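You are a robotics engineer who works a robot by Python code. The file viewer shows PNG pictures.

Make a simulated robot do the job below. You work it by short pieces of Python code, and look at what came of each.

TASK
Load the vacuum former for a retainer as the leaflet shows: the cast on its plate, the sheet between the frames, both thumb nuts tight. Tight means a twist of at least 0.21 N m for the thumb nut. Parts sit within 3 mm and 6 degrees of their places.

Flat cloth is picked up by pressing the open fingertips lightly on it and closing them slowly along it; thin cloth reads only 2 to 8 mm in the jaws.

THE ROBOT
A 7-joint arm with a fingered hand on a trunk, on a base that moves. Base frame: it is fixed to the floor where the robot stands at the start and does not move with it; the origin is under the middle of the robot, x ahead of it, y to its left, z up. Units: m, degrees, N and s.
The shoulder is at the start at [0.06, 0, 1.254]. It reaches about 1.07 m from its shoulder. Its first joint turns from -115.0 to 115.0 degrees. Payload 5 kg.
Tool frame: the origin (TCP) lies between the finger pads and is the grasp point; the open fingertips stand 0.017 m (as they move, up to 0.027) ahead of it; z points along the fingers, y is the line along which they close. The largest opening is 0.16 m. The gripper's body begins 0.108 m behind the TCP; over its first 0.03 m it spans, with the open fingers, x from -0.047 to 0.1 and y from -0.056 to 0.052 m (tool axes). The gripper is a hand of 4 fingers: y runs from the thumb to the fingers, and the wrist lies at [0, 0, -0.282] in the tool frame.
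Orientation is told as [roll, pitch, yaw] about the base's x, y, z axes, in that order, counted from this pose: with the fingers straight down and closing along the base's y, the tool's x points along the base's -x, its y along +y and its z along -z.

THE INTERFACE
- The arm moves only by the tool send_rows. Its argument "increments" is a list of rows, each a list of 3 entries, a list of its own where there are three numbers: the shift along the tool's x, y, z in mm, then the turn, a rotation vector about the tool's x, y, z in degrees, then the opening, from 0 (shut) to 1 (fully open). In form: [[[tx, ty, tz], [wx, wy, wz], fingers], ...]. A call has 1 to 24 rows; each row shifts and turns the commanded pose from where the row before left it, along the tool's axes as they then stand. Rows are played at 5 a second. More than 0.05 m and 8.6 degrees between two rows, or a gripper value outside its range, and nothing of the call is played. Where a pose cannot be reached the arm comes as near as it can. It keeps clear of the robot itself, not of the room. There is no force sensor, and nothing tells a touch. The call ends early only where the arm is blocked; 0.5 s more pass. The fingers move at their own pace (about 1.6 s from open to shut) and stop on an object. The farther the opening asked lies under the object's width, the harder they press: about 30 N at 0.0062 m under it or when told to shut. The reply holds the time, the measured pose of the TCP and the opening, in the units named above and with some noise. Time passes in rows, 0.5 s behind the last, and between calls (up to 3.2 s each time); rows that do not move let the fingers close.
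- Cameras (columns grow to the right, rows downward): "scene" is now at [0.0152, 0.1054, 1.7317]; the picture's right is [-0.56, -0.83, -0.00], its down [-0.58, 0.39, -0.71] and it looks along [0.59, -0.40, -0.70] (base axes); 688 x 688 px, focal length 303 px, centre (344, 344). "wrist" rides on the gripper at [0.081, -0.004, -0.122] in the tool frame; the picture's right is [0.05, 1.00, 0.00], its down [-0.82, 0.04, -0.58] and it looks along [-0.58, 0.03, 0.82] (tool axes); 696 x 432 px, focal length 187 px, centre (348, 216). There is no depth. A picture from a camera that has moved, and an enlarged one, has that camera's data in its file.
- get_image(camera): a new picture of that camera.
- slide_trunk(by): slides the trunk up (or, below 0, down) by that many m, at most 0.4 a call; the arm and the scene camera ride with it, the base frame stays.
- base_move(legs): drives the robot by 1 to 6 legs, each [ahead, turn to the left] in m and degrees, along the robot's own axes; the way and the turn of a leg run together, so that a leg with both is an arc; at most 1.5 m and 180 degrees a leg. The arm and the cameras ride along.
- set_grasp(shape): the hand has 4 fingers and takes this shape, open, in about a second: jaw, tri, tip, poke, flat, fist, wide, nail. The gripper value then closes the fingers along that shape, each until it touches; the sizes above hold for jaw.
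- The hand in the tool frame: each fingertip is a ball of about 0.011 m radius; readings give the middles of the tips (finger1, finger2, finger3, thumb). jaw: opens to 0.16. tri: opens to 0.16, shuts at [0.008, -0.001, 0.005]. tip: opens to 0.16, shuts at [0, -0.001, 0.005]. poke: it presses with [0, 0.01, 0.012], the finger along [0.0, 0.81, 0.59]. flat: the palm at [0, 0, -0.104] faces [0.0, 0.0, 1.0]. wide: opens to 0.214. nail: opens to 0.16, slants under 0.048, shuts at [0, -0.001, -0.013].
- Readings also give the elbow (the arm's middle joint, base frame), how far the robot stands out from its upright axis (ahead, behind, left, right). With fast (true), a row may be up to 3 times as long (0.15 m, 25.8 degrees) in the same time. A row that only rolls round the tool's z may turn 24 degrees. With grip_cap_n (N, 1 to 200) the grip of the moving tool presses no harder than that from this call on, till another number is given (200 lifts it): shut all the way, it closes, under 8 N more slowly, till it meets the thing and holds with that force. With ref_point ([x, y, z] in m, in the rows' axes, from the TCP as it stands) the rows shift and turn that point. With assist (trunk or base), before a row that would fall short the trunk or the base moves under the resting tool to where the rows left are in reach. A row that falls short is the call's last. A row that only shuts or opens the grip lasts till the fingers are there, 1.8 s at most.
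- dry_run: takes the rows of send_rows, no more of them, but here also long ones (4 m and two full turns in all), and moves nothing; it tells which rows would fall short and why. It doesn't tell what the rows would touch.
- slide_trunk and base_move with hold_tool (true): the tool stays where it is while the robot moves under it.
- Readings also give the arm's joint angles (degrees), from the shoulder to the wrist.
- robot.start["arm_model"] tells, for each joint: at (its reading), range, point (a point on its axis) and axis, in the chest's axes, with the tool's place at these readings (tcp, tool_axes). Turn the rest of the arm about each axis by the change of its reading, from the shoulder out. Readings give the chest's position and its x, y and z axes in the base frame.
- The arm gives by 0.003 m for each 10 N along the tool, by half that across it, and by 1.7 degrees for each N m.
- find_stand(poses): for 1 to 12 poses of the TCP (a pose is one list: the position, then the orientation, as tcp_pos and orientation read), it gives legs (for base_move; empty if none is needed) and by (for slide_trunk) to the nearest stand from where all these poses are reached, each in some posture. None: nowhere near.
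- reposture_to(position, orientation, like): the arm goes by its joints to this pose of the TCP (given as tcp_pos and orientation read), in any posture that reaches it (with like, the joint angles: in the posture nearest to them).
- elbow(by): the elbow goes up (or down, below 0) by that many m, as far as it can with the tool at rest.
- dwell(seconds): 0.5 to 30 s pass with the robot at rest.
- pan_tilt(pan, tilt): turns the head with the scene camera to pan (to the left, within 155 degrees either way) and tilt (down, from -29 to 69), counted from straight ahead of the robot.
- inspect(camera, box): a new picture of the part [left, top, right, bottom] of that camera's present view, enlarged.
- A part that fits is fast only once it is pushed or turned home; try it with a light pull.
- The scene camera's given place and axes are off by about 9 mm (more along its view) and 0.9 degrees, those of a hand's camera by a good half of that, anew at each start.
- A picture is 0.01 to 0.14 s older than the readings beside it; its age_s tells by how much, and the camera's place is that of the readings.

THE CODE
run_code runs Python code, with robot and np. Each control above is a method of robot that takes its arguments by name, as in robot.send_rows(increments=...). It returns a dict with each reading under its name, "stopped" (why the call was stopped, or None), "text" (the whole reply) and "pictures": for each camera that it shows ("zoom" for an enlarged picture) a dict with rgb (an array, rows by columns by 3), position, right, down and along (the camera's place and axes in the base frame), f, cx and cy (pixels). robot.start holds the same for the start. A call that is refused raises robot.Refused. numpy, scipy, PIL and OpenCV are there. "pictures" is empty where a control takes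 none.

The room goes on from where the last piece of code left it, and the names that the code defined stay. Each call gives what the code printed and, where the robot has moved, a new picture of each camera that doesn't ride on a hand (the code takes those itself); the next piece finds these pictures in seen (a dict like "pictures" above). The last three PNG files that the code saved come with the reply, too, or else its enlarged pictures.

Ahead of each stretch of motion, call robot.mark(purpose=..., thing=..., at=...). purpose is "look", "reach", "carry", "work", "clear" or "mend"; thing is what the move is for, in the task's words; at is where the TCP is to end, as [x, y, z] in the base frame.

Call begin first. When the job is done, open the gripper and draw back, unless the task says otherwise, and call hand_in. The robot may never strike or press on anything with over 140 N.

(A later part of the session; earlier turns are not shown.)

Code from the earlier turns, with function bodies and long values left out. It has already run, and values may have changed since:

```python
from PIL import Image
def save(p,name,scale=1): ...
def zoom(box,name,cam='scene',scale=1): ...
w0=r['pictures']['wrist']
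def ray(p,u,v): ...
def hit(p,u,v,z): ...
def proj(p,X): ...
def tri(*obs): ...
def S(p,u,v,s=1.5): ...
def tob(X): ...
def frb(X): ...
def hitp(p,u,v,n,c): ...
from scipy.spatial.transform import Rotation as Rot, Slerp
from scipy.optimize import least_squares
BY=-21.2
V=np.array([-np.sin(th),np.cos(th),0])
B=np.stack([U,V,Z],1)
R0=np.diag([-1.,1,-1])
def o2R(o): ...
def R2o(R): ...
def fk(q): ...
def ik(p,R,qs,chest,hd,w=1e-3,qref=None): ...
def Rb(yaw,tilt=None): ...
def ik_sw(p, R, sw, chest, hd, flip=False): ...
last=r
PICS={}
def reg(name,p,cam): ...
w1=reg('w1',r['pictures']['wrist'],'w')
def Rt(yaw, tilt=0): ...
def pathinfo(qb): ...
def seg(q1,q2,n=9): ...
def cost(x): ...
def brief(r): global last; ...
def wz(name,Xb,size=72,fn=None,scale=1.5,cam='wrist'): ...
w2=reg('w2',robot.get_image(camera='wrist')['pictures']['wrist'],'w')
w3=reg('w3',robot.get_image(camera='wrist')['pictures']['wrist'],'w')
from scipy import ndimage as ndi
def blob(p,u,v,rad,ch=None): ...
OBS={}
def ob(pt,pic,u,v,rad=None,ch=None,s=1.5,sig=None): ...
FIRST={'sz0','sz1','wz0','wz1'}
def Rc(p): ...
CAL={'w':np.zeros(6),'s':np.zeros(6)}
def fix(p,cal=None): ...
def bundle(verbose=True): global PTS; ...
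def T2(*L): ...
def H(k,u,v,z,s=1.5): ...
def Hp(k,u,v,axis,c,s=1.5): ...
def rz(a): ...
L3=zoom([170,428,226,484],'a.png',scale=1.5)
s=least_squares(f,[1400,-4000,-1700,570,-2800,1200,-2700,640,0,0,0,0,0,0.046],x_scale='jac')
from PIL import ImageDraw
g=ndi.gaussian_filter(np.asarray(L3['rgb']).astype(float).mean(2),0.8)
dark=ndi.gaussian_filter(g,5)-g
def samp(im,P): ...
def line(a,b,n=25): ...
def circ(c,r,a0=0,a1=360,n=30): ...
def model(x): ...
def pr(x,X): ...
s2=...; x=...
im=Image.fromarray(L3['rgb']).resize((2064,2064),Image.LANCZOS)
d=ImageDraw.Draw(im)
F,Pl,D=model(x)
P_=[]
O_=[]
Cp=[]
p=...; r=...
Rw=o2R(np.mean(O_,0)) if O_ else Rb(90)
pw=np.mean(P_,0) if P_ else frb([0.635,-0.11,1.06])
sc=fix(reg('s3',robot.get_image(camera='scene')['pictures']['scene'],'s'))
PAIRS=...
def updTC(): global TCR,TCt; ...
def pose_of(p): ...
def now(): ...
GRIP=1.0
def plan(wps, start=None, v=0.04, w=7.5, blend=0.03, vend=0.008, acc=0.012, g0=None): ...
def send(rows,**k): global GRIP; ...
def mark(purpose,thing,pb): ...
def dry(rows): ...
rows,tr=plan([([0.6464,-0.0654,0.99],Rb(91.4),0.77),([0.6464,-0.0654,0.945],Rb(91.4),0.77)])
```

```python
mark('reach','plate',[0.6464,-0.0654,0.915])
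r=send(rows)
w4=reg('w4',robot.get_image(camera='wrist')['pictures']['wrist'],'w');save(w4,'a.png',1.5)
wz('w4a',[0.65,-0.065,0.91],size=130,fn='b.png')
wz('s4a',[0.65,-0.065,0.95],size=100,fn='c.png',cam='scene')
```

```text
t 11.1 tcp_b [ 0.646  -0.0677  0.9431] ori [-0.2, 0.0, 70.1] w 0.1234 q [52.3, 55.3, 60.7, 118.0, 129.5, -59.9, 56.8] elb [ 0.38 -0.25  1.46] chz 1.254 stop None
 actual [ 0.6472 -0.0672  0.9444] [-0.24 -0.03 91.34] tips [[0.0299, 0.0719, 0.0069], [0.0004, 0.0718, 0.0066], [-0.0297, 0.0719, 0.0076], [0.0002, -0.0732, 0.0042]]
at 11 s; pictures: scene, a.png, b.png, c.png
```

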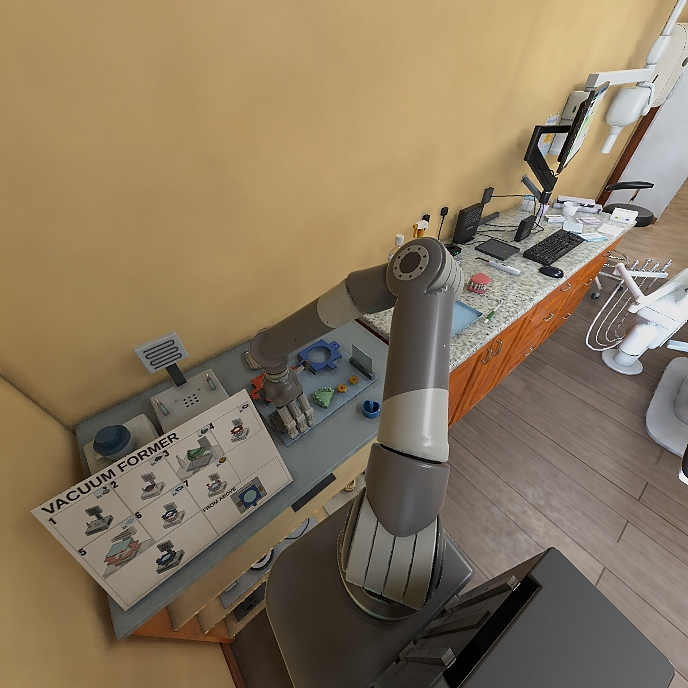

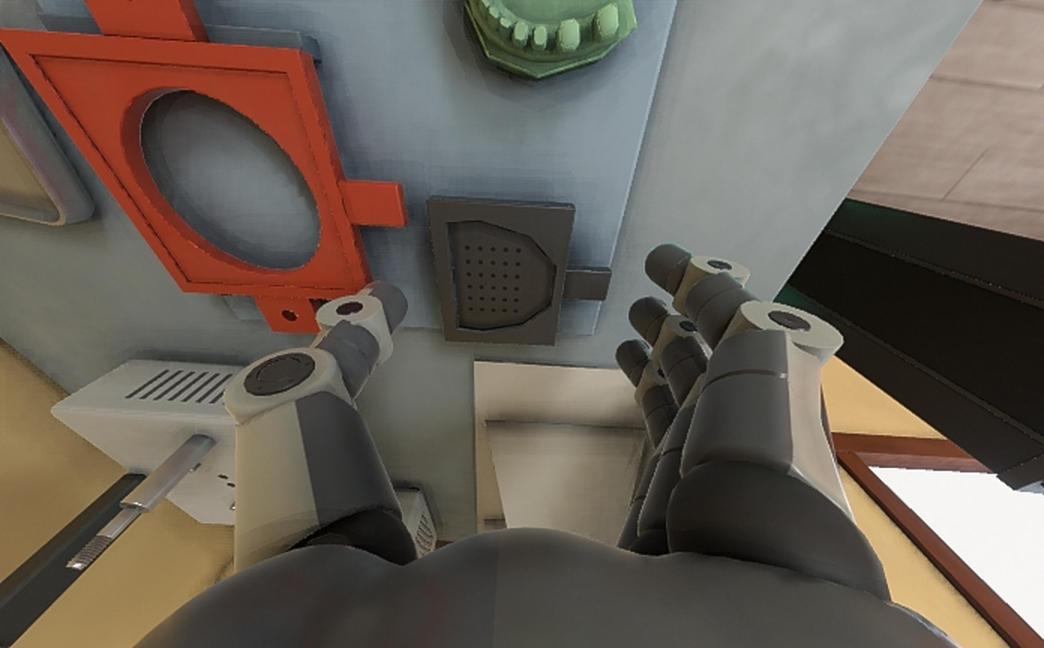

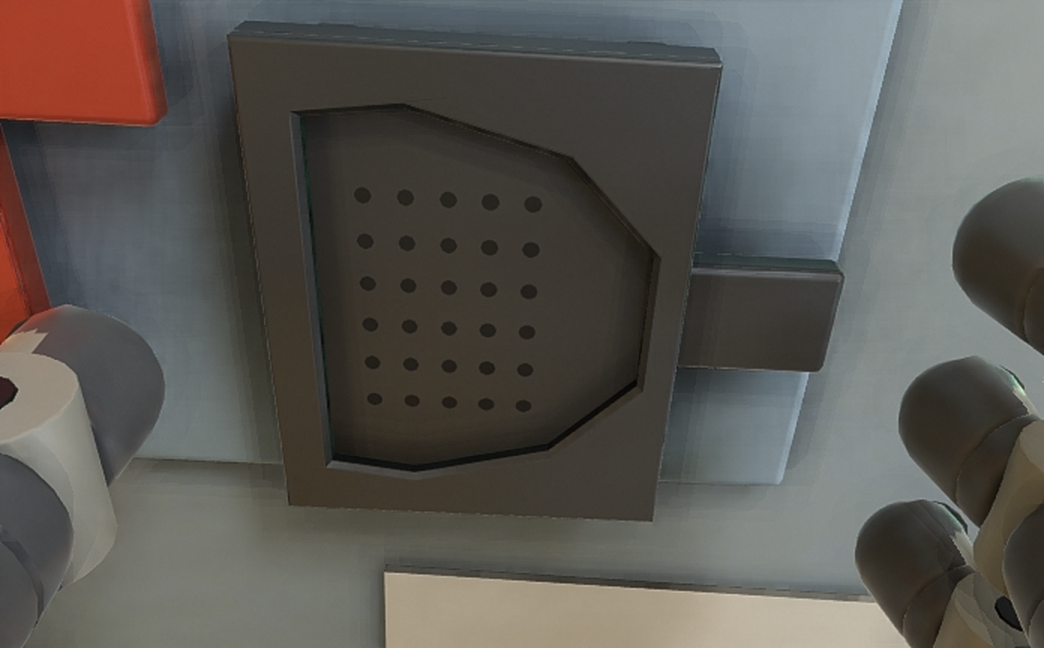

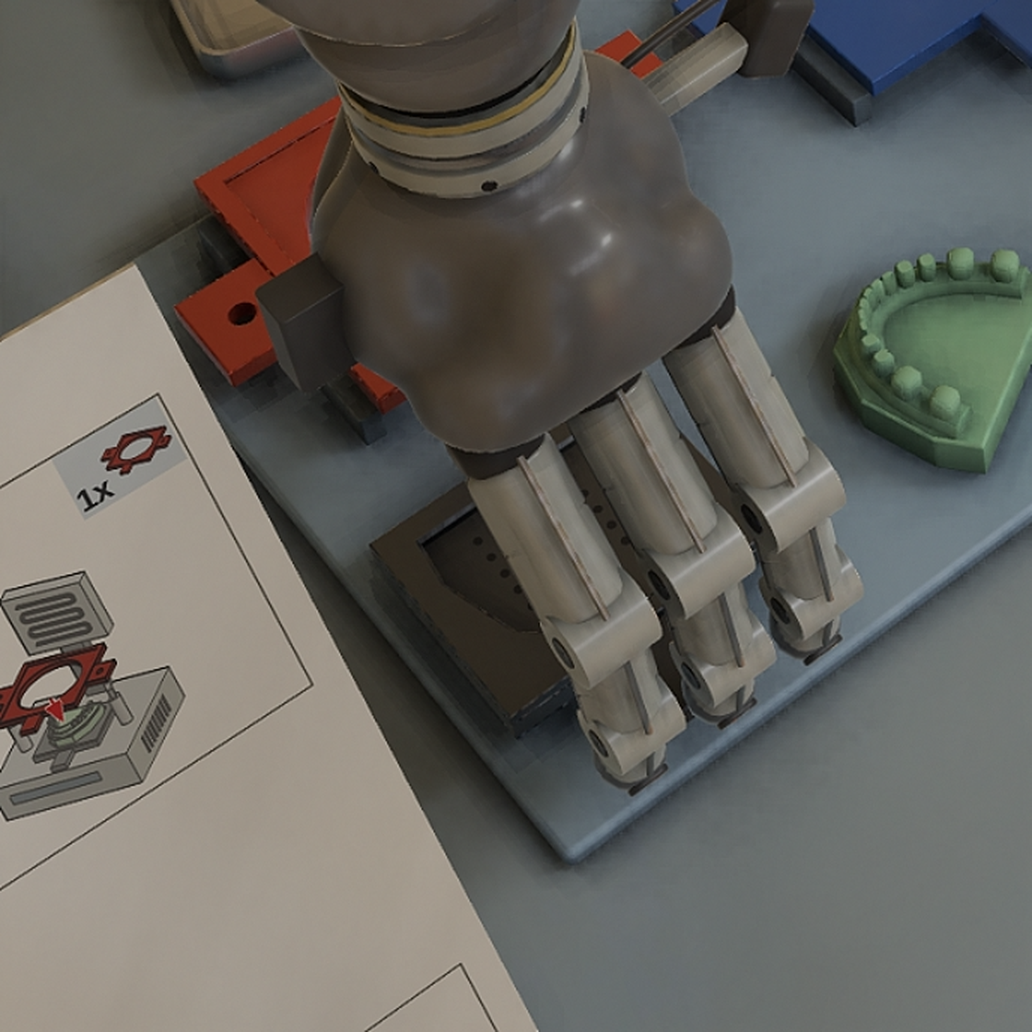

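```python
for pt,u,v in [('dBR',362,195),('dFR',533,204),('dBL',374,399),('dFL',523,406)]: ob(pt,'w4a',u,v,8)
del OBS['dBL']['w3c'];del OBS['pFR'];del OBS['rFR']
ob('pBL','w4a',289,505);ob('pFL','w4a',652,521);ob('pBR','w4a',228,36);ob('redL','w4',290,316,7,0);ob('redL','s4a',241,313,13,0)
ob('rBL','w4',186,291);ob('vC','A4',456,597,17);ob('vBL','A4',362,589,17);ob('vBR','A4',502,516,17);ob('vFL','A4',409,680,17);ob('vFR','A4',551,604,17)
pz=wz('w4b',[0.888,0.075,0.985],size=130,fn='a.png')
bundle()
def toolcam(k):
    p=PICS[k];t,R=pose_of(p);q=fix(p)
    return dict(q,position=R.T@(q['position']-t),right=R.T@q['right'],down=R.T@q['down'],along=R.T@q['along'])
ex=np.array([1.,0,0])
for k,L in (('w4',[(280,375,.015),(350,309,.013),(790,319,.044),(719,265,.042)]),('w3',[(309,365,.015),(324,306,.013),(778,317,.044),(740,267,.042)])):
    print(k,[hitp(toolcam(k),u/1.5,v/1.5,ex,x).round(4) for u,v,x in L])
im=Image.fromarray(PICS['w4a']['rgb']).resize((1392,864),Image.LANCZOS);d=ImageDraw.Draw(im);tc=toolcam('w4a')
def drawball(d,tc,c,r,s=2):
    c=np.array(c);a=c-tc['position'];D=np.linalg.norm(a);a/=D;e1=np.cross(a,[0,0,1]);e1/=np.linalg.norm(e1);e2=np.cross(a,e1)
    for t in np.linspace(0,6.28,60):
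        q=proj(tc,c-a*r*r/D+r*np.sqrt(1-r*r/D/D)*(np.cos(t)*e1+np.sin(t)*e2))*s;d.ellipse([q[0]-1,q[1]-1,q[0]+1,q[1]+1],fill=(0,255,0))
for c in last['fingertips']: drawball(d,tc,c,0.011)
im.save('b.png')
```

```text
w [ 2.091   1.6373 -3.3603] [0.2855 0.0384 0.1388] sd [1.2265 0.4688 0.5936]
s [ 1.0384  5.8759 -8.4128] [-0.0346 -0.4811  0.5875] sd [1.9026 1.816  1.8226]
base [-2.58   -1.0812  0.5386] rms 0.5733709531607569
redL [ 0.7999 -0.0331  0.9112] [2.  0.6 1.4]
redR [ 0.8022 -0.1809  0.9116] [1.9 0.3 1.2]
blueL [ 0.803  -0.229   0.9115] [2.  0.3 1.3]
blueR [ 0.8052 -0.3767  0.9118] [2.2 0.8 1.4]
nutR [ 0.6331 -0.3227  0.9063] [1.5 0.6 1.4]
nutL [ 0.6323 -0.2679  0.9059] [1.5 0.5 1.3]
dBR [ 0.6784 -0.0882  0.9102] [1.5 0.4 1.2]
dFR [ 0.6484 -0.0888  0.9104] [1.3 0.4 1.1]
dBL [ 0.6775 -0.046   0.9103] [1.4 0.5 1.1]
dFL [ 0.6475 -0.0466  0.9105] [1.3 0.5 1.1]
vBL [0.8995 0.1558 0.9427] [2.5 1.2 1.5]
vBR [0.8987 0.1257 0.9427] [2.5 1.1 1.4]
vC [0.8843 0.1411 0.9426] [2.4 1.1 1.5]
vFL [0.8696 0.1565 0.9427] [2.4 1.2 1.5]
vFR [0.8688 0.1264 0.9428] [2.3 1.1 1.5]
pBR [ 0.6978 -0.1132  0.9133] [1.6 0.4 1.3]
pBL [ 0.696  -0.0199  0.9136] [1.5 0.6 1.2]
pFL [ 0.6182 -0.0217  0.9143] [1.2 0.6 1.1]
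rBR [ 0.8602 -0.1645  0.9127] [2.2 0.4 1.5]
rBL [ 0.8589 -0.0469  0.9122] [2.2 0.6 1.3]
rFL [ 0.7393 -0.0493  0.9145] [1.7 0.7 1.5]
bBR [ 0.8634 -0.36    0.9111] [2.6 1.1 1.8]
bBL [ 0.8625 -0.2431  0.9105] [2.4 0.5 1.5]
bFL [ 0.7442 -0.2451  0.9123] [1.9 0.5 1.4]
bFR [ 0.7469 -0.3625  0.9098] [2.1 1.  1.9]
shB [ 0.7036 -0.3787  0.9906] [1.9 0.9 1.4]
shF [ 0.6041 -0.3794  0.9942] [1.6 1.6 1.9]
cR [ 0.6418 -0.2421  0.9056] [1.5 0.4 1.3]
cL [ 0.6058 -0.1846  0.9037] [1.3 0.4 1.3]
postR [0.8831 0.0669 1.0188] [2.7 1.1 1.7]
postL [0.8892 0.2154 1.017 ] [6.1 2.  5.2]
pinR [0.9093 0.1043 0.948 ] [2.9 1.2 2. ]
pinL [0.9109 0.1762 0.9476] [3.  1.4 2. ]
[('pBR', 'w4a', array([0.9, 2.3])), ('shF', 'wz0', array([ 1.5, -1.3])), ('cL', 'A3', array([-1.7,  0. ]))]
w4 [array([ 0.015 , -0.073 , -0.0639]), array([ 0.013 , -0.0728, -0.0223]), array([ 0.044 ,  0.0696, -0.0659]), array([ 0.042 ,  0.0755, -0.0257])]
w3 [array([ 0.015 , -0.0672, -0.0592]), array([ 0.013 , -0.0848, -0.0208]), array([ 0.044 ,  0.067 , -0.0652]), array([ 0.042 ,  0.083 , -0.0268])]
at 11 s; pictures: a.png, b.png
```

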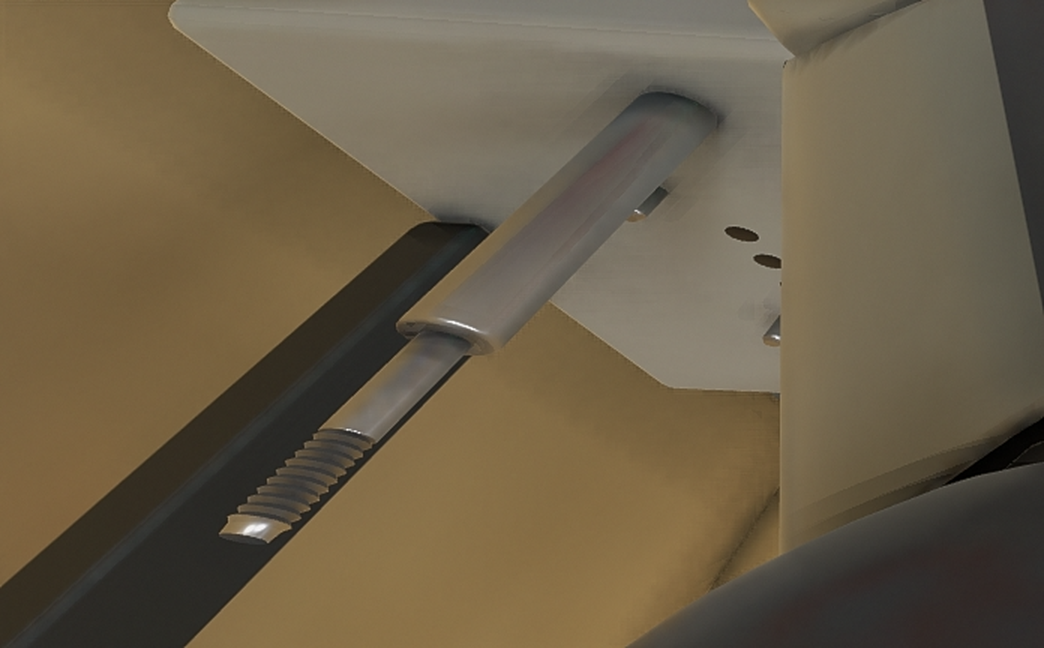

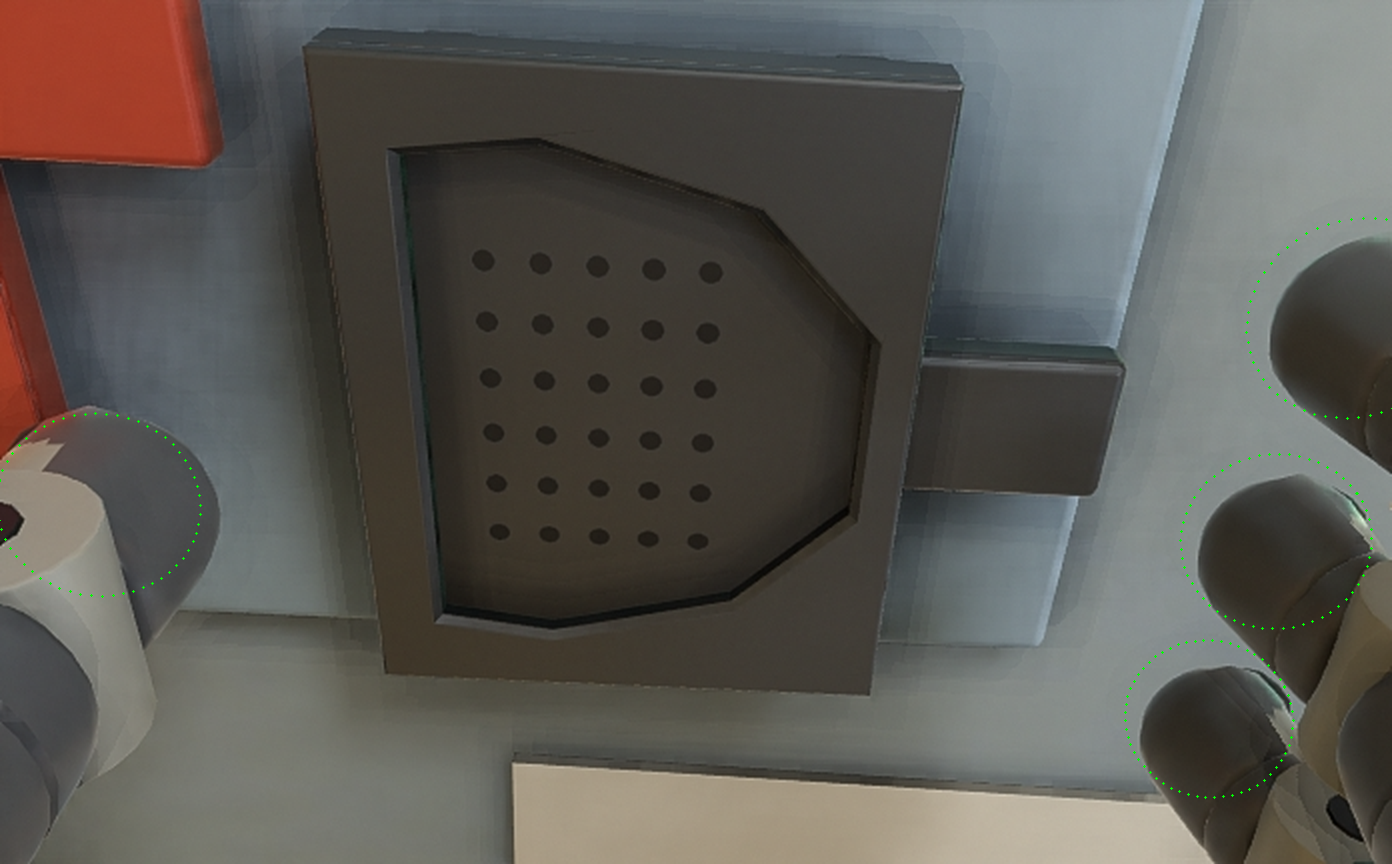

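```python
updTC()
rows,tr=plan([([0.6434,-0.0678,0.93],Rb(91.2),0.75),([0.6434,-0.0678,0.9155],Rb(91.2),0.75)],v=0.012,vend=0.004,acc=0.005,blend=0.005)
r=send(rows)
wz('w5a',[0.645,-0.065,0.91],size=170,fn='a.png')
```

```text
t 12.4 tcp_b [ 0.642  -0.0673  0.9175] ori [-0.2, 0.0, 70.0] w 0.1202 q [51.2, 57.9, 58.2, 118.2, 125.1, -58.1, 58.6] elb [ 0.39 -0.26  1.44] chz 1.254 stop None
 actual [ 0.6439 -0.0684  0.9172] [-0.26 -0.05 91.24] tips [[0.0303, 0.0706, 0.0056], [-0.0006, 0.0719, 0.0064], [-0.0296, 0.0714, 0.0053], [0.0003, -0.0723, 0.0042]]
at 12 s; pictures: scene, a.png
```

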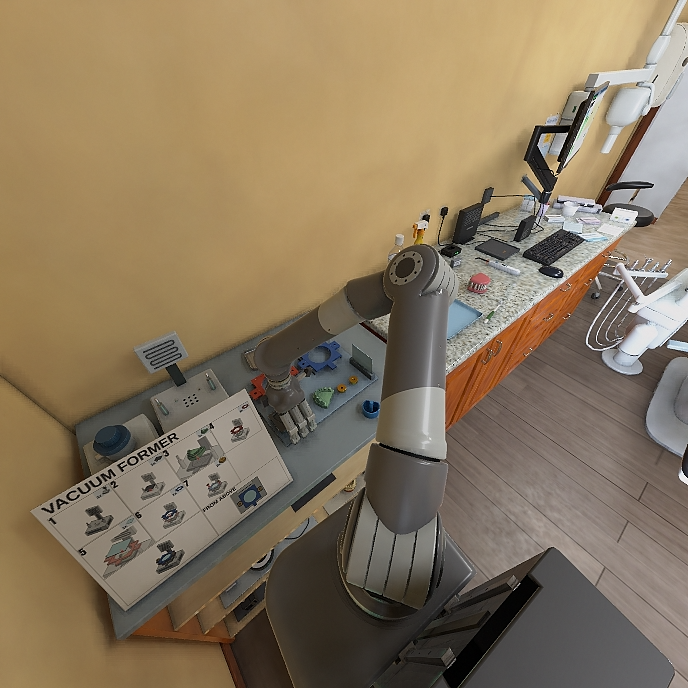

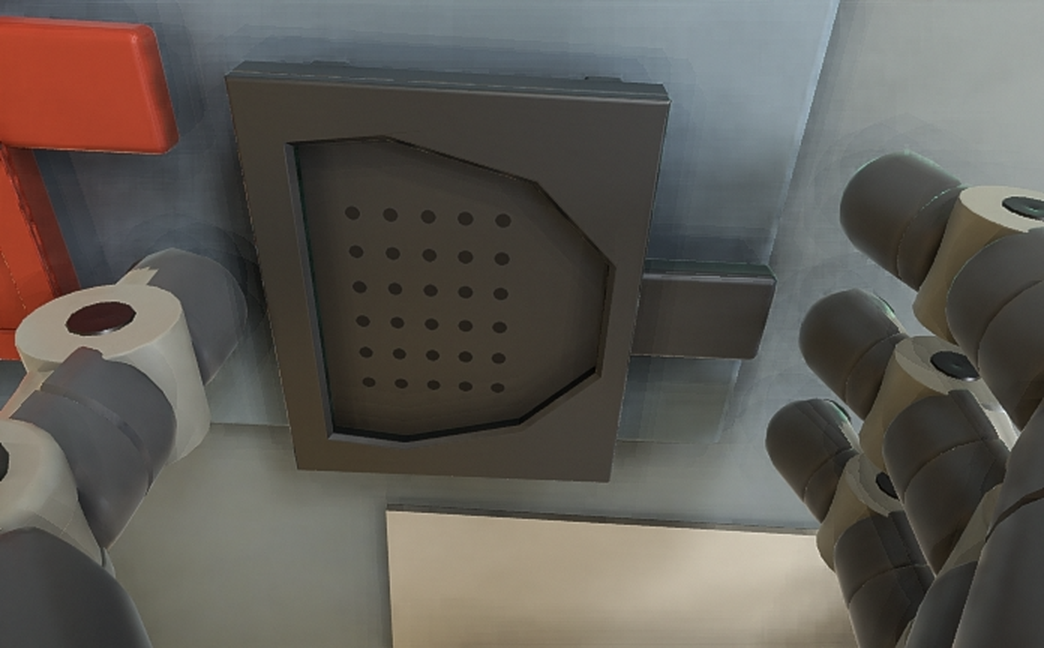

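```python
for pt,u,v in [('dBR',352,213),('dFR',503,220),('dBL',369,382),('dFL',497,388)]: ob(pt,'w5a',u,v,7)
ob('pBL','w5a',297,469);ob('pFL','w5a',610,481)
bundle(False);print(CAL['w'][:3]*1e3,np.mean([PTS[k] for k in('dBR','dFR','dBL','dFL')],0),PTS['vC'])
def nudge(db,rot=(0,0,0),g=None,n=1):
    t,R=now();d=R.T@frb(np.array(db,float))/n;w=R.T@frb(np.array(rot,float))/n
    return [[d.round(3).tolist(),w.round(3).tolist(),GRIP if g is None else g] for i in range(n)]
def hold(g,n=1): return [[[0,0,0],[0,0,0],g] for i in range(n)]
r=send(nudge([1.0,0.6,-1.8])+hold(0.0),grip_cap_n=15)
wz('w6a',[0.645,-0.065,0.91],size=170,fn='a.png')
```

```text
[ 0.9215  2.1932 -2.5806] [ 0.6645 -0.0657  0.9085] [0.8879 0.1448 0.9395]
t 14.0 tcp_b [ 0.6434 -0.0671  0.9155] ori [-0.2, 0.0, 70.0] w 0.0967 q [50.9, 58.1, 58.0, 118.1, 124.8, -57.9, 58.8] elb [ 0.4  -0.26  1.44] chz 1.254 stop None
 actual [ 0.6442 -0.0666  0.914 ] [-0.25 -0.09 91.24] tips [[0.0299, 0.0533, 0.0056], [-0.0004, 0.0636, 0.0055], [-0.0294, 0.0523, 0.0057], [0.0012, -0.0672, 0.0035]]
at 14 s; pictures: scene, a.png
```

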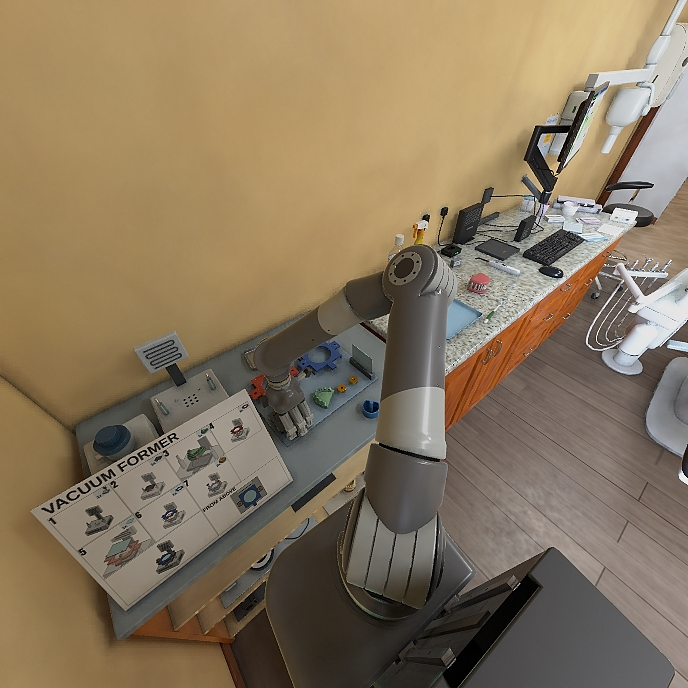

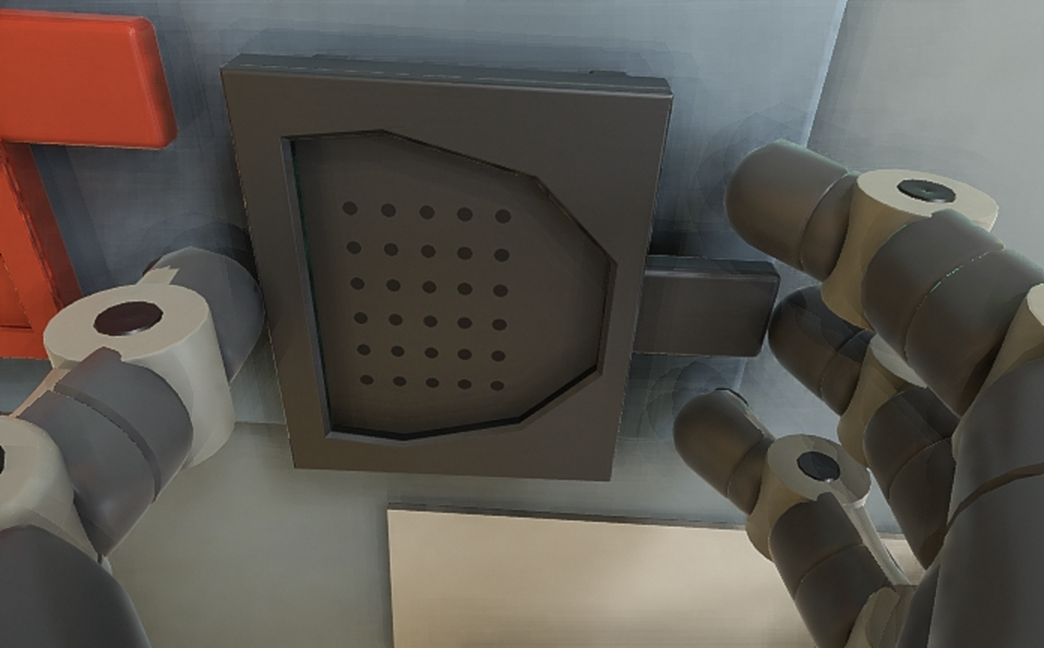

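```python
def bundle(verbose=True,sp=0.0005,sr=0.0015):
    names=[n for n in OBS if len(OBS[n])>1];pics=sorted({k for n in names for k in OBS[n]})
    key={k:(PICS[k]['cam'],)+tuple(np.round(PICS[k]['position'],4)) for k in pics};grp=sorted({v for v in key.values() if v[0]=='w'});ng=len(grp)
    X0=np.array([tri(*[(fix(PICS[k]),*o[:2]) for k,o in OBS[n].items()])[0] for n in names])
    idx={k:[i for i,n in enumerate(names) if k in OBS[n]] for k in pics};uv={k:np.array([OBS[names[i]][k] for i in idx[k]]) for k in pics}
    RC={k:Rc(PICS[k]) for k in pics}
    def f(x,det=False):
        G=x[15:15+6*ng].reshape(-1,6);X=x[15+6*ng:].reshape(-1,3);Rz=Rot.from_euler('z',x[14]).as_matrix();res=[];D=[]
        for k in pics:
            p=PICS[k];e=x[:6]+G[grp.index(key[k])] if p['cam']=='w' else x[6:12]
            Xk=X[idx[k]]
            if k in FIRST:Xk=Xk@Rz.T+[x[12],x[13],0]
            Y=(Xk-p['position']-RC[k]@e[:3])@(RC[k]@Rot.from_rotvec(e[3:]).as_matrix())
            d=Y[:,:2]/Y[:,2:]*p['f']+[p['cx'],p['cy']]-uv[k][:,:2];res.append((d/uv[k][:,2:]).ravel());D+=[(names[i],k,a) for i,a in zip(idx[k],d)]
        if det:return D
        return np.r_[np.concatenate(res),x[:3]/0.004,x[3:6]/0.008,x[6:9]/0.007,x[9:12]/0.012,x[12:14]/0.001,x[14]/0.001,(G/([sp]*3+[sr]*3)).ravel()]
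    s=least_squares(f,np.r_[CAL['w'],CAL['s'],0,0,0,np.zeros(6*ng),X0.ravel()],loss='soft_l1',f_scale=2,x_scale=1e-3)
    CAL['w'],CAL['s']=s.x[:6],s.x[6:12];cov=np.sqrt(np.diag(np.linalg.inv(s.jac.T@s.jac)));o=15+6*ng
    global PTS,GE;PTS={n:tob(X) for n,X in zip(names,s.x[o:].reshape(-1,3))};GE={k:s.x[15:o].reshape(-1,6)[grp.index(key[k])] for k in pics if key[k][0]=='w'}
    print('w',s.x[:3]*1e3,np.degrees(s.x[3:6]),'sd',cov[:3]*1e3,'s',s.x[6:9]*1e3,np.degrees(s.x[9:12]),'rms',np.sqrt(np.mean(s.fun**2)))
    if verbose:
        print('base',s.x[12:15]*1e3)
        for k,e in GE.items(): print(k,(e[:3]*1e3).round(1),np.degrees(e[3:]).round(2))
        for i,n in enumerate(names): print(n,PTS[n],(cov[o+3*i:o+3+3*i]*1e3).round(1))
        print([(n,k,e.round(1)) for n,k,e in f(s.x,True) if np.abs(e).max()>1.5])
for pt,u,v in [('dBR',349,208),('dFR',503,216),('dBL',366,380),('dFL',497,386)]: ob(pt,'w6a',u,v,7)
ob('vBR','w4b',741,234,sig=0.7)
bundle()
```

```text
w [-0.7399 -0.2346 -1.0355] [ 0.1787  0.087  -0.1268] sd [1.7544 1.1869 1.4289] s [ 1.869   7.7251 -6.7439] [ 0.1044 -0.6533  0.4566] rms 0.4269814539316367
base [-0.8303 -0.2011  0.3698]
w2a [-0.2  0.2  0.2] [ 0.01  0.   -0.02]
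w2b [-0.2  0.2  0.2] [ 0.01  0.   -0.02]
w3a [-0.1 -0.4 -0.5] [ 0.08 -0.01 -0.02]
w3b [-0.1 -0.4 -0.5] [ 0.08 -0.01 -0.02]
w3c [-0.1 -0.4 -0.5] [ 0.08 -0.01 -0.02]
w4 [-0.1 -0.3  0.3] [ 0.04 -0.04  0.01]
w4a [-0.1 -0.3  0.3] [ 0.04 -0.04  0.01]
w4b [-0.1 -0.3  0.3] [ 0.04 -0.04  0.01]
w5a [0.1 0.2 0.4] [-0.01  0.02  0.01]
w6a [ 0.4  0.2 -0.3] [-0.02  0.03 -0.01]
wz0 [-0.  0. -0.] [-0.09  0.    0.03]
wz1 [-0.  0. -0.] [-0.09  0.    0.03]
redL [ 0.8026 -0.0324  0.9091] [2.3 1.4 1.8]
redR [ 0.8059 -0.1807  0.9091] [2.4 1.4 1.8]
blueL [ 0.8071 -0.2289  0.9089] [2.4 1.4 1.8]
blueR [ 0.8104 -0.3773  0.909 ] [2.6 1.7 2. ]
nutR [ 0.6375 -0.3239  0.9028] [2.  1.3 2. ]
nutL [ 0.6363 -0.2688  0.9026] [1.9 1.2 1.9]
dBR [ 0.6815 -0.0882  0.9074] [1.9 1.2 1.6]
dFR [ 0.6515 -0.0889  0.9074] [1.8 1.1 1.6]
dBL [ 0.6805 -0.046   0.9074] [1.9 1.2 1.6]
dFL [ 0.6505 -0.0467  0.9074] [1.8 1.1 1.6]
vBL [0.9009 0.1571 0.9414] [2.6 1.9 1.8]
vBR [0.9002 0.127  0.9415] [2.5 1.8 1.7]
vC [0.8858 0.1424 0.9412] [2.6 1.8 1.8]
vFL [0.871  0.1577 0.9413] [2.6 1.8 1.8]
vFR [0.8703 0.1276 0.9413] [2.5 1.7 1.8]
pBR [ 0.701  -0.1133  0.9105] [2.  1.2 1.7]
pBL [ 0.699  -0.0198  0.9107] [1.9 1.3 1.6]
pFL [ 0.621  -0.0219  0.911 ] [1.7 1.1 1.6]
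rBR [ 0.864  -0.164   0.9102] [2.6 1.5 1.9]
rBL [ 0.8621 -0.0461  0.9097] [2.5 1.5 1.8]
rFL [ 0.7425 -0.049   0.9116] [2.1 1.3 1.9]
bBR [ 0.8686 -0.3603  0.9084] [2.9 1.9 2.3]
bBL [ 0.8669 -0.243   0.9079] [2.7 1.6 2. ]
bFL [ 0.7484 -0.2454  0.9094] [2.3 1.4 1.9]
bFR [ 0.752  -0.3634  0.9067] [2.6 1.7 2.4]
shB [ 0.7086 -0.3798  0.9876] [2.4 1.6 2. ]
shF [ 0.6085 -0.3808  0.9908] [2.1 1.8 2.2]
cR [ 0.6457 -0.2427  0.9025] [1.9 1.2 1.8]
cL [ 0.6093 -0.1852  0.9004] [1.8 1.1 1.8]
postR [0.8848 0.0682 1.0175] [2.9 1.8 2. ]
postL [0.8892 0.2167 1.0166] [6.2 2.4 5.4]
pinR [0.911  0.1057 0.9467] [3.  1.9 2.3]
pinL [0.9121 0.1776 0.9465] [3.1 2.  2.3]
[('cL', 'A3', array([-1.7,  0.1]))]
at 14 s; pictures: none, as the robot has not moved
```

```python
DOTS=np.array([(a,b,0.009) for a in np.linspace(-.01,.02,5) for b in np.linspace(-.0211,.0211,6)])
def blobf(g,u,v,rad):
    for it in range(3):
        x0,y0=int(u-rad*2-2),int(v-rad*2-2);n=int(rad*4+5);sub=g[max(y0,0):y0+n,max(x0,0):x0+n]
        yy,xx=np.mgrid[:sub.shape[0],:sub.shape[1]];xx=xx+max(x0,0)+.5;yy=yy+max(y0,0)+.5;d=np.hypot(xx-u,yy-v)
        bg=np.median(sub[(d>rad*1.4)&(d<rad*1.4+2)]);lo=np.percentile(sub[d<rad*1.2],15)
        w=np.clip(((bg-sub)/(bg-lo+1e-6)-0.3)/0.4,0,1)*(d<rad*1.5);u,v=(xx*w).sum()/w.sum(),(yy*w).sum()/w.sum()
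    return u,v
def T_(x): return Rot.from_rotvec(np.radians(x[3:6])).as_matrix(),np.array(x[:3])
def W_(x,M): R,t=T_(x);return frb(np.asarray(M)@R.T+t)   # x: bench pos, rotvec deg
def fit_dots(p,x0,M=DOTS,r=0.0013,prior=None):
    q=fix(p);g=np.asarray(p['rgb']).astype(float).mean(2);x=np.array(x0,float)
    rad=r*q['f']/((frb(x[:3])-q['position'])@q['along'])
    best=None;gs=ndi.gaussian_filter(g,rad*.6)-ndi.gaussian_filter(g,rad*2);c=proj(q,W_(x,M))
    for du in range(-40,41,2):
        for dv in range(-40,41,2):
            s_=ndi.map_coordinates(gs,[c[:,1]+dv,c[:,0]+du],order=1).sum()
            if best is None or s_<best[0]:best=(s_,du,dv)
    c=c+best[1:]
    for it in range(3):
        uv=np.array([blobf(g,*a,rad) for a in c])
        s=least_squares(lambda y:(proj(q,W_(y,M))-uv).ravel(),x,x_scale=[1e-3]*3+[1]*3,loss='soft_l1',f_scale=0.5);x=s.x;c=proj(q,W_(x,M))
    return x,np.sqrt(np.mean(s.fun**2))
def inhand(p,x):
    t,R=pose_of(p);Ro,to=T_(x);return R.T@(frb(to)-t),R.T@B@Ro
def outhand(p,ih):
    t,R=pose_of(p);return np.r_[tob(t+R@ih[0]),Rot.from_matrix(B.T@R@ih[1]).as_rotvec(degrees=True)]
for k in('w3a','w4a','w5a','w6a'): x,e=fit_dots(PICS[k],[0.661,-0.0675,0.8984,0,0,1.3]);print(k,x,e)
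ihp=inhand(PICS['w6a'],x);print(ihp)
mark('carry','plate',[0.869,0.1424,0.957])
t,R=now();tb=tob(t)
rows,tr=plan([(tb+[0,0,0.035],R,0.0)],v=0.015,acc=0.005,vend=0.008);r=send(rows)
p=wz('w7a',tb+[0,0,0.03],size=170,fn='a.png');x,e=fit_dots(p,outhand(p,ihp));print(x,e,inhand(p,x))
```

```text
w3a [ 0.6607 -0.0665  0.8982  0.024   0.091   1.2965] 0.13130576694949955
w4a [ 0.6607 -0.0674  0.899  -0.0506  0.0691  1.3537] 0.12596033518380806
w5a [ 0.6612 -0.0681  0.8988  0.0173 -0.0063  1.2988] 0.10052377456397817
w6a [ 0.6615 -0.0673  0.8976  0.0156  0.0868  1.2113] 0.10432822417262173
(array([ 0.0011, -0.0172,  0.0165]), array([[ 0.0005, -1.    , -0.0013],
       [-1.    , -0.0005, -0.006 ],
       [ 0.006 ,  0.0013, -1.    ]]))
t 16.4 tcp_b [ 0.6429 -0.0657  0.9482] ori [0.4, 0.0, 69.9] w 0.0725 q [52.7, 55.3, 61.5, 118.3, 130.4, -61.1, 57.1] elb [ 0.38 -0.25  1.46] chz 1.2549 stop None
 actual [ 0.6439 -0.0667  0.9496] [ 0.31 -0.   91.3 ] tips [[0.03, 0.0191, 0.0067], [-0.0004, 0.0636, 0.0055], [-0.0296, 0.0188, 0.0067], [-0.0003, -0.0679, 0.004]]
[ 0.6502 -0.0634  0.9473 -4.9957  0.4616  1.9459] 3.320821945413313 (array([-0.0029, -0.0064,  0.0021]), array([[-0.0108, -0.9961, -0.087 ],
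       [-0.9999,  0.0111, -0.003 ],
       [ 0.0039,  0.087 , -0.9962]]))
at 17 s; pictures: scene, a.png
```

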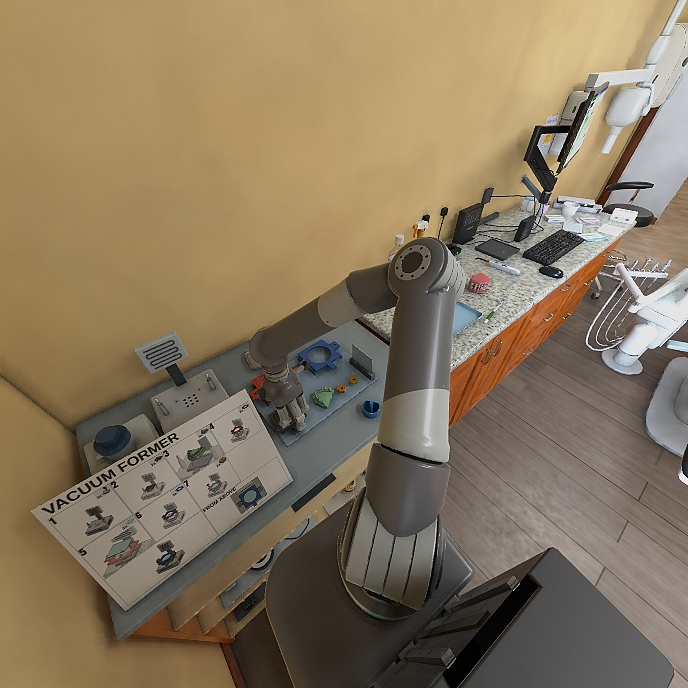

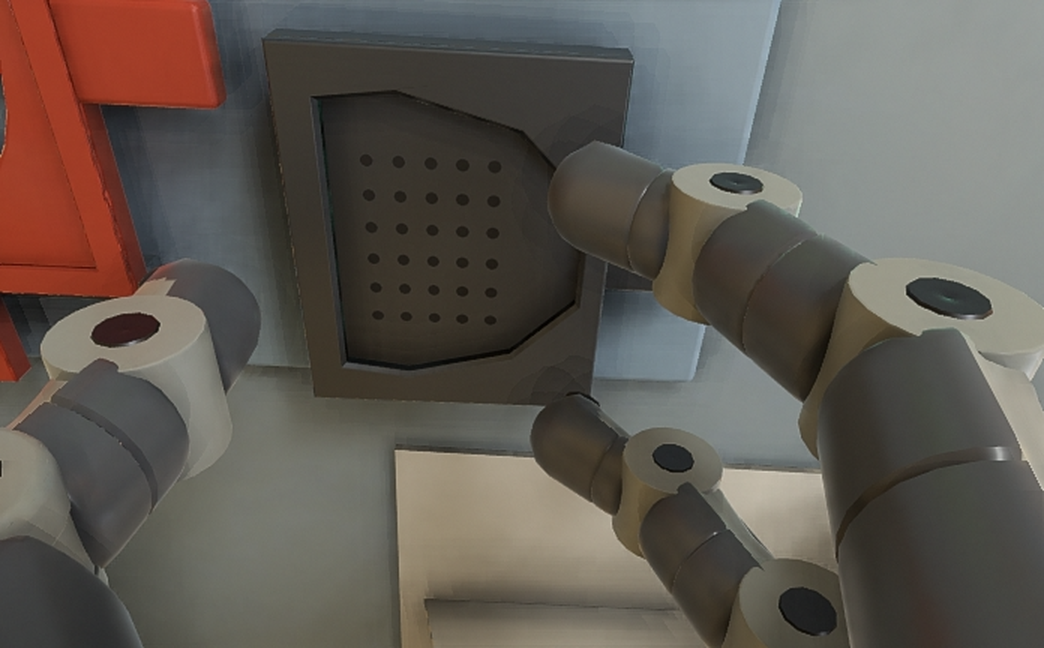

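```python
x,e=fit_dots(p,[0.661,-0.0675,0.8984,0,0,1.3]);print(x,e)
mark('mend','plate',[0.6455,-0.0677,0.914])
rows,tr=plan([([0.6455,-0.0677,0.9135],Rb(91.3),0.75)],v=0.008,vend=0.004,acc=0.003,g0=0.75);print(tr[:,2])
r=send(rows)
p=wz('w8a',[0.645,-0.065,0.91],size=170,fn='a.png');x,e=fit_dots(p,x);print(x,e,inhand(p,x)[0])
```

```text
[ 0.6631 -0.0674  0.8995  0.0281  0.0521  1.2558] 0.09816892772000842
[0.9467 0.9411 0.9336 0.9267 0.9212 0.9172 0.9135]
t 19.1 tcp_b [ 0.6449 -0.0676  0.9118] ori [-0.2, -0.2, 70.1] w 0.1182 q [50.9, 58.6, 57.9, 117.8, 124.4, -58.0, 58.9] elb [ 0.4  -0.26  1.44] chz 1.2542 stop None
 actual [ 0.645  -0.0682  0.9134] [-0.4  -0.03 91.23] tips [[0.0303, 0.0699, 0.0057], [0.0002, 0.0705, 0.006], [-0.0298, 0.0698, 0.0061], [-0.0009, -0.0713, 0.0039]]
[ 0.6626 -0.0678  0.899   0.0238 -0.0384  1.2111] 0.10422098724109134 [-0.     -0.0174  0.0145]
at 19 s; pictures: scene, a.png
```

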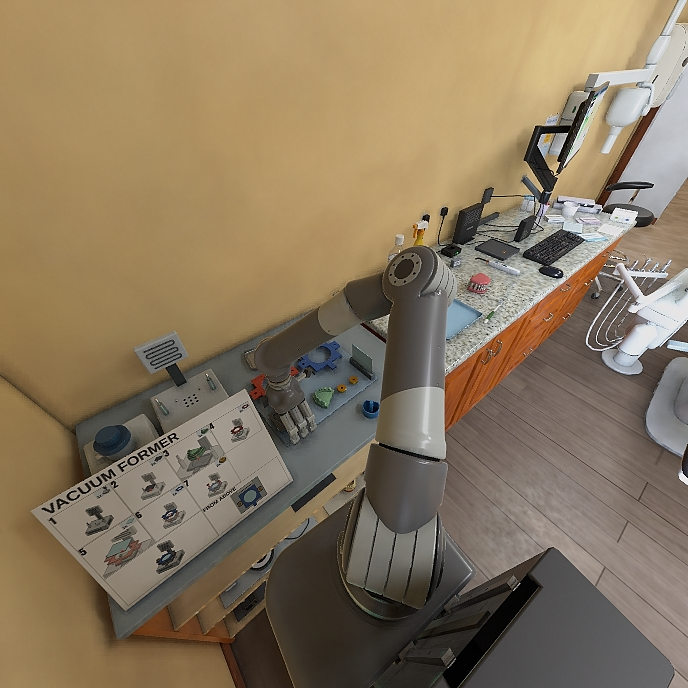

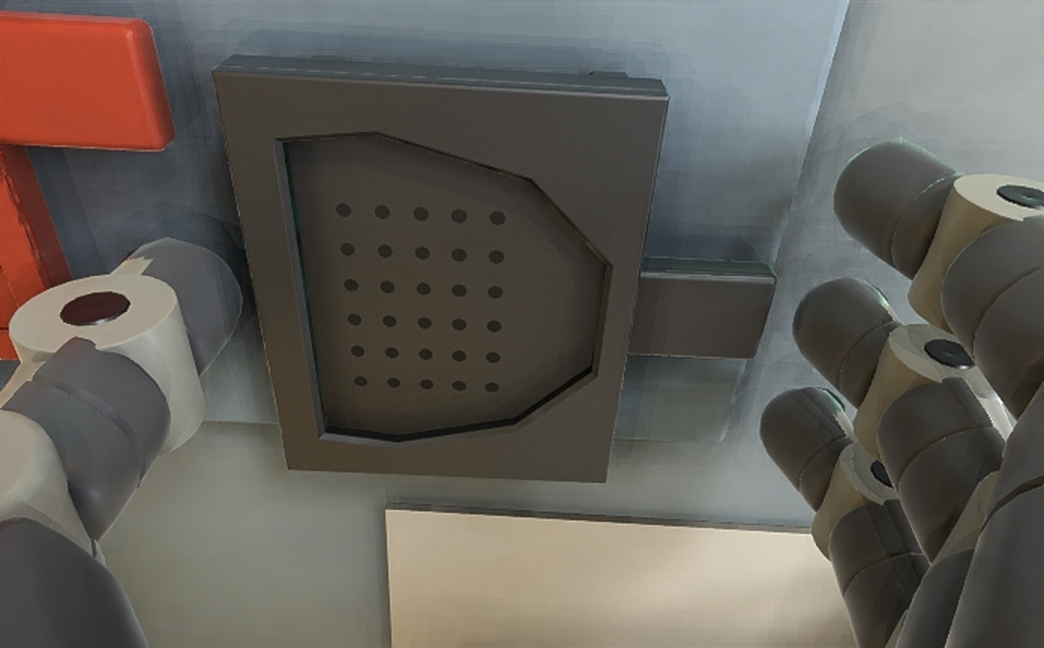

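```python
r=send(hold(0.0,11),grip_cap_n=18)
p=wz('w9a',[0.645,-0.065,0.91],size=170,fn='a.png');x,e=fit_dots(p,x);print(x,e,inhand(p,x)[0])
```

```text
t 22.4 tcp_b [ 0.6451 -0.0674  0.9119] ori [-0.2, -0.2, 70.1] w 0.0791 q [50.9, 58.6, 58.0, 117.8, 124.4, -58.0, 59.0] elb [ 0.4  -0.26  1.44] chz 1.2543 stop None
 actual [ 0.6453 -0.0679  0.9136] [-0.4  -0.04 91.21] tips [[0.03, 0.0332, 0.0062], [0.0001, 0.0621, 0.0062], [-0.0301, 0.032, 0.0064], [-0.0001, -0.0649, 0.004]]
[ 0.6637 -0.0678  0.8991 -0.0497 -0.0688  1.2093] 0.09314021675407838 [ 0.0002 -0.0183  0.0146]
at 22 s; pictures: scene, a.png
```

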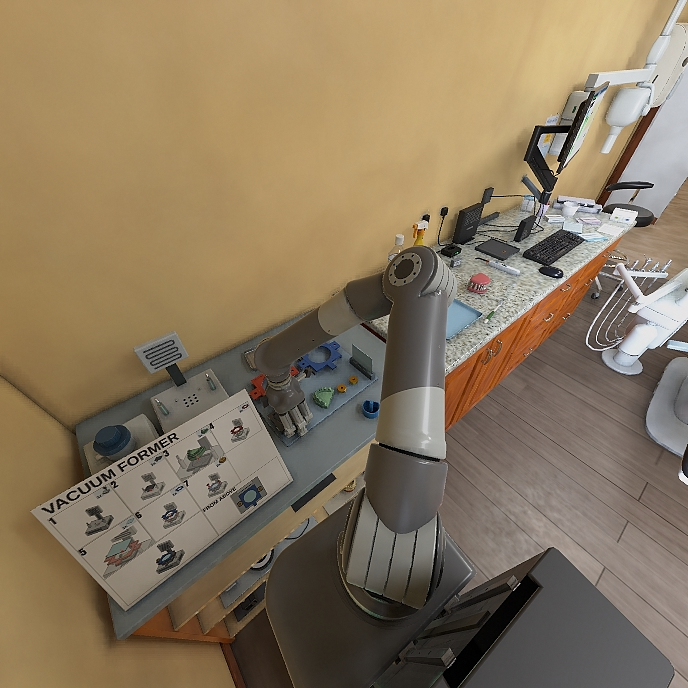

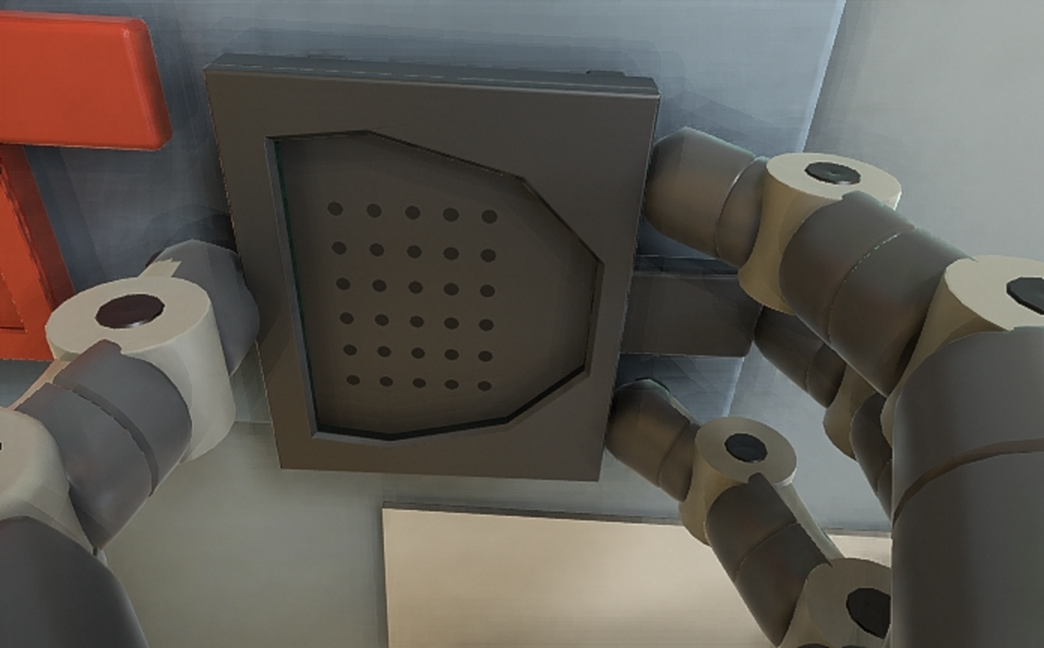

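```python
ihp=inhand(p,x)
mark('carry','plate',[0.869,0.1424,0.957])
t,R=now();tb=tob(t)
rows,tr=plan([(tb+[0,0,0.03],R,0.0)],v=0.012,acc=0.005,vend=0.008);r=send(rows)
p=wz('w10a',tb+[0,0,0.03],size=170,fn='a.png');x,e=fit_dots(p,outhand(p,ihp));print(x,e,inhand(p,x))
```

```text
t 23.6 tcp_b [ 0.6435 -0.0659  0.9419] ori [-0.2, -0.1, 70.1] w 0.0789 q [52.5, 55.3, 60.6, 118.5, 129.0, -59.6, 57.2] elb [ 0.38 -0.25  1.46] chz 1.2543 stop None
 actual [ 0.6443 -0.067   0.9439] [-0.42 -0.06 91.26] tips [[0.03, 0.0332, 0.0062], [0.0001, 0.0621, 0.0062], [-0.0301, 0.032, 0.0064], [0.0004, -0.0633, 0.0039]]
[ 0.6611 -0.0668  0.9295  0.0521 -0.5726  1.2578] 0.108660703918616 (array([ 0.0002, -0.0167,  0.0145]), array([[ 0.    , -1.    , -0.0002],
       [-1.    , -0.    ,  0.0026],
       [-0.0026,  0.0002, -1.    ]]))
at 24 s; pictures: scene, a.png
```

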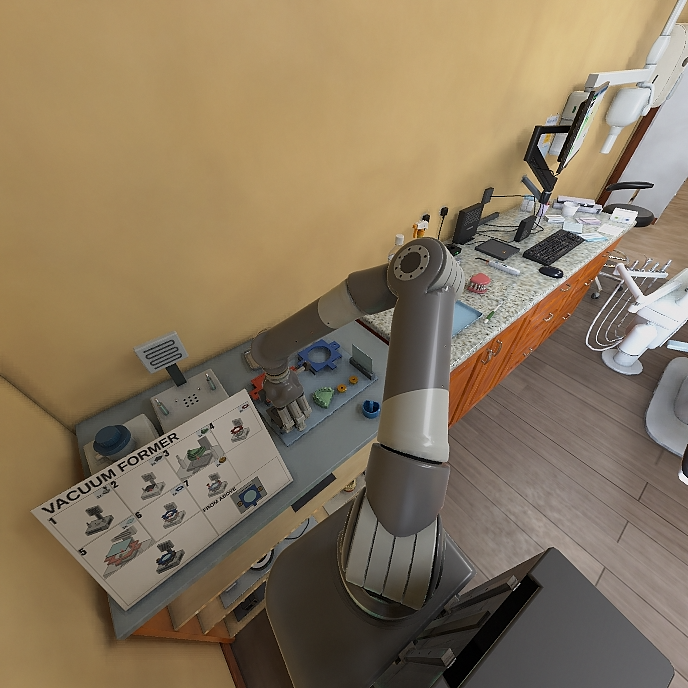

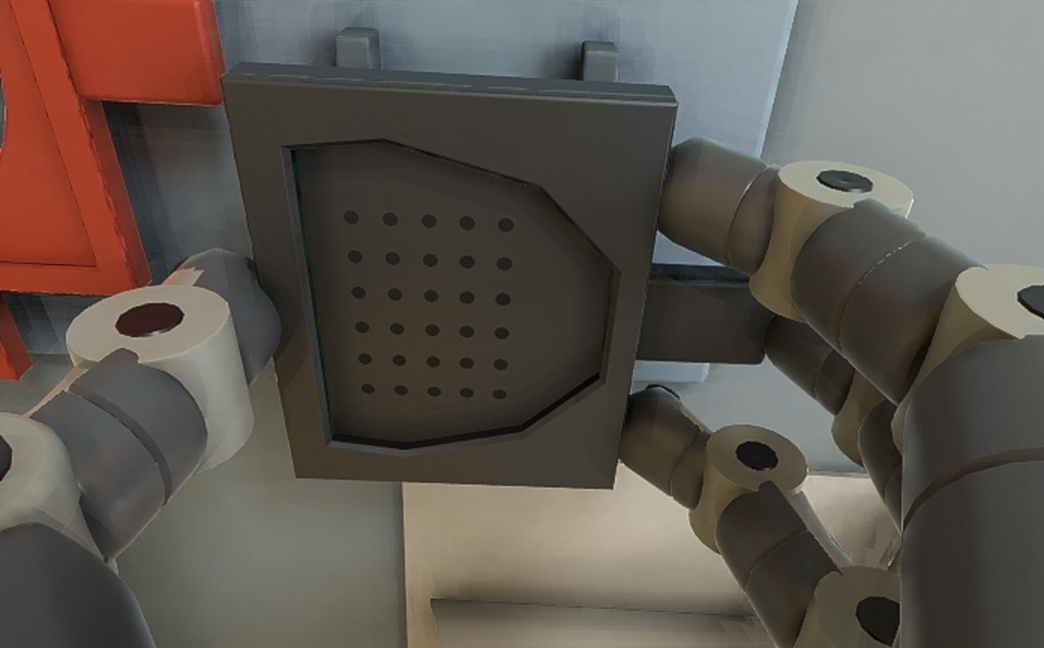

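```python
ihp=inhand(p,x)
rows,tr=plan([([0.68,-0.075,1.0],Rb(91),0.0),([0.80,-0.07,1.055],Rb(90),0.0),([0.83,0.03,1.06],Rb(89),0.0),([0.838,0.1424,1.055],Rb(89),0.0),([0.85,0.1424,0.985],Rb(89),0.0)],v=0.03,blend=0.025,acc=0.008);print(tr);dry(rows)
```

```text
[[ 0.6485 -0.0679  0.9505]
 [ 0.6569 -0.0698  0.9637]
 [ 0.6698 -0.0726  0.9833]
 [ 0.6902 -0.0742  1.0029]
 [ 0.716  -0.0735  1.0165]
 [ 0.7429 -0.0724  1.0288]
 [ 0.7698 -0.0713  1.0412]
 [ 0.7934 -0.0652  1.0515]
 [ 0.8075 -0.0451  1.0562]
 [ 0.816  -0.0168  1.0577]
 [ 0.8243  0.0115  1.059 ]
 [ 0.8301  0.0404  1.0593]
 [ 0.8328  0.0698  1.0582]
 [ 0.8349  0.0993  1.0569]
 [ 0.8371  0.1259  1.0542]
 [ 0.8398  0.1391  1.0432]
 [ 0.8428  0.1424  1.027 ]
 [ 0.8454  0.1424  1.0118]
 [ 0.8473  0.1424  1.0006]
 [ 0.8487  0.1424  0.9928]
 [ 0.85    0.1424  0.985 ]]
every row is in reach
fingertips at the last pose, as now bent (base frame): [[0.804, -0.192, 0.977], [0.788, -0.153, 0.977], [0.827, -0.137, 0.977], [0.903, -0.201, 0.979]]
at 24 s; pictures: scene
```

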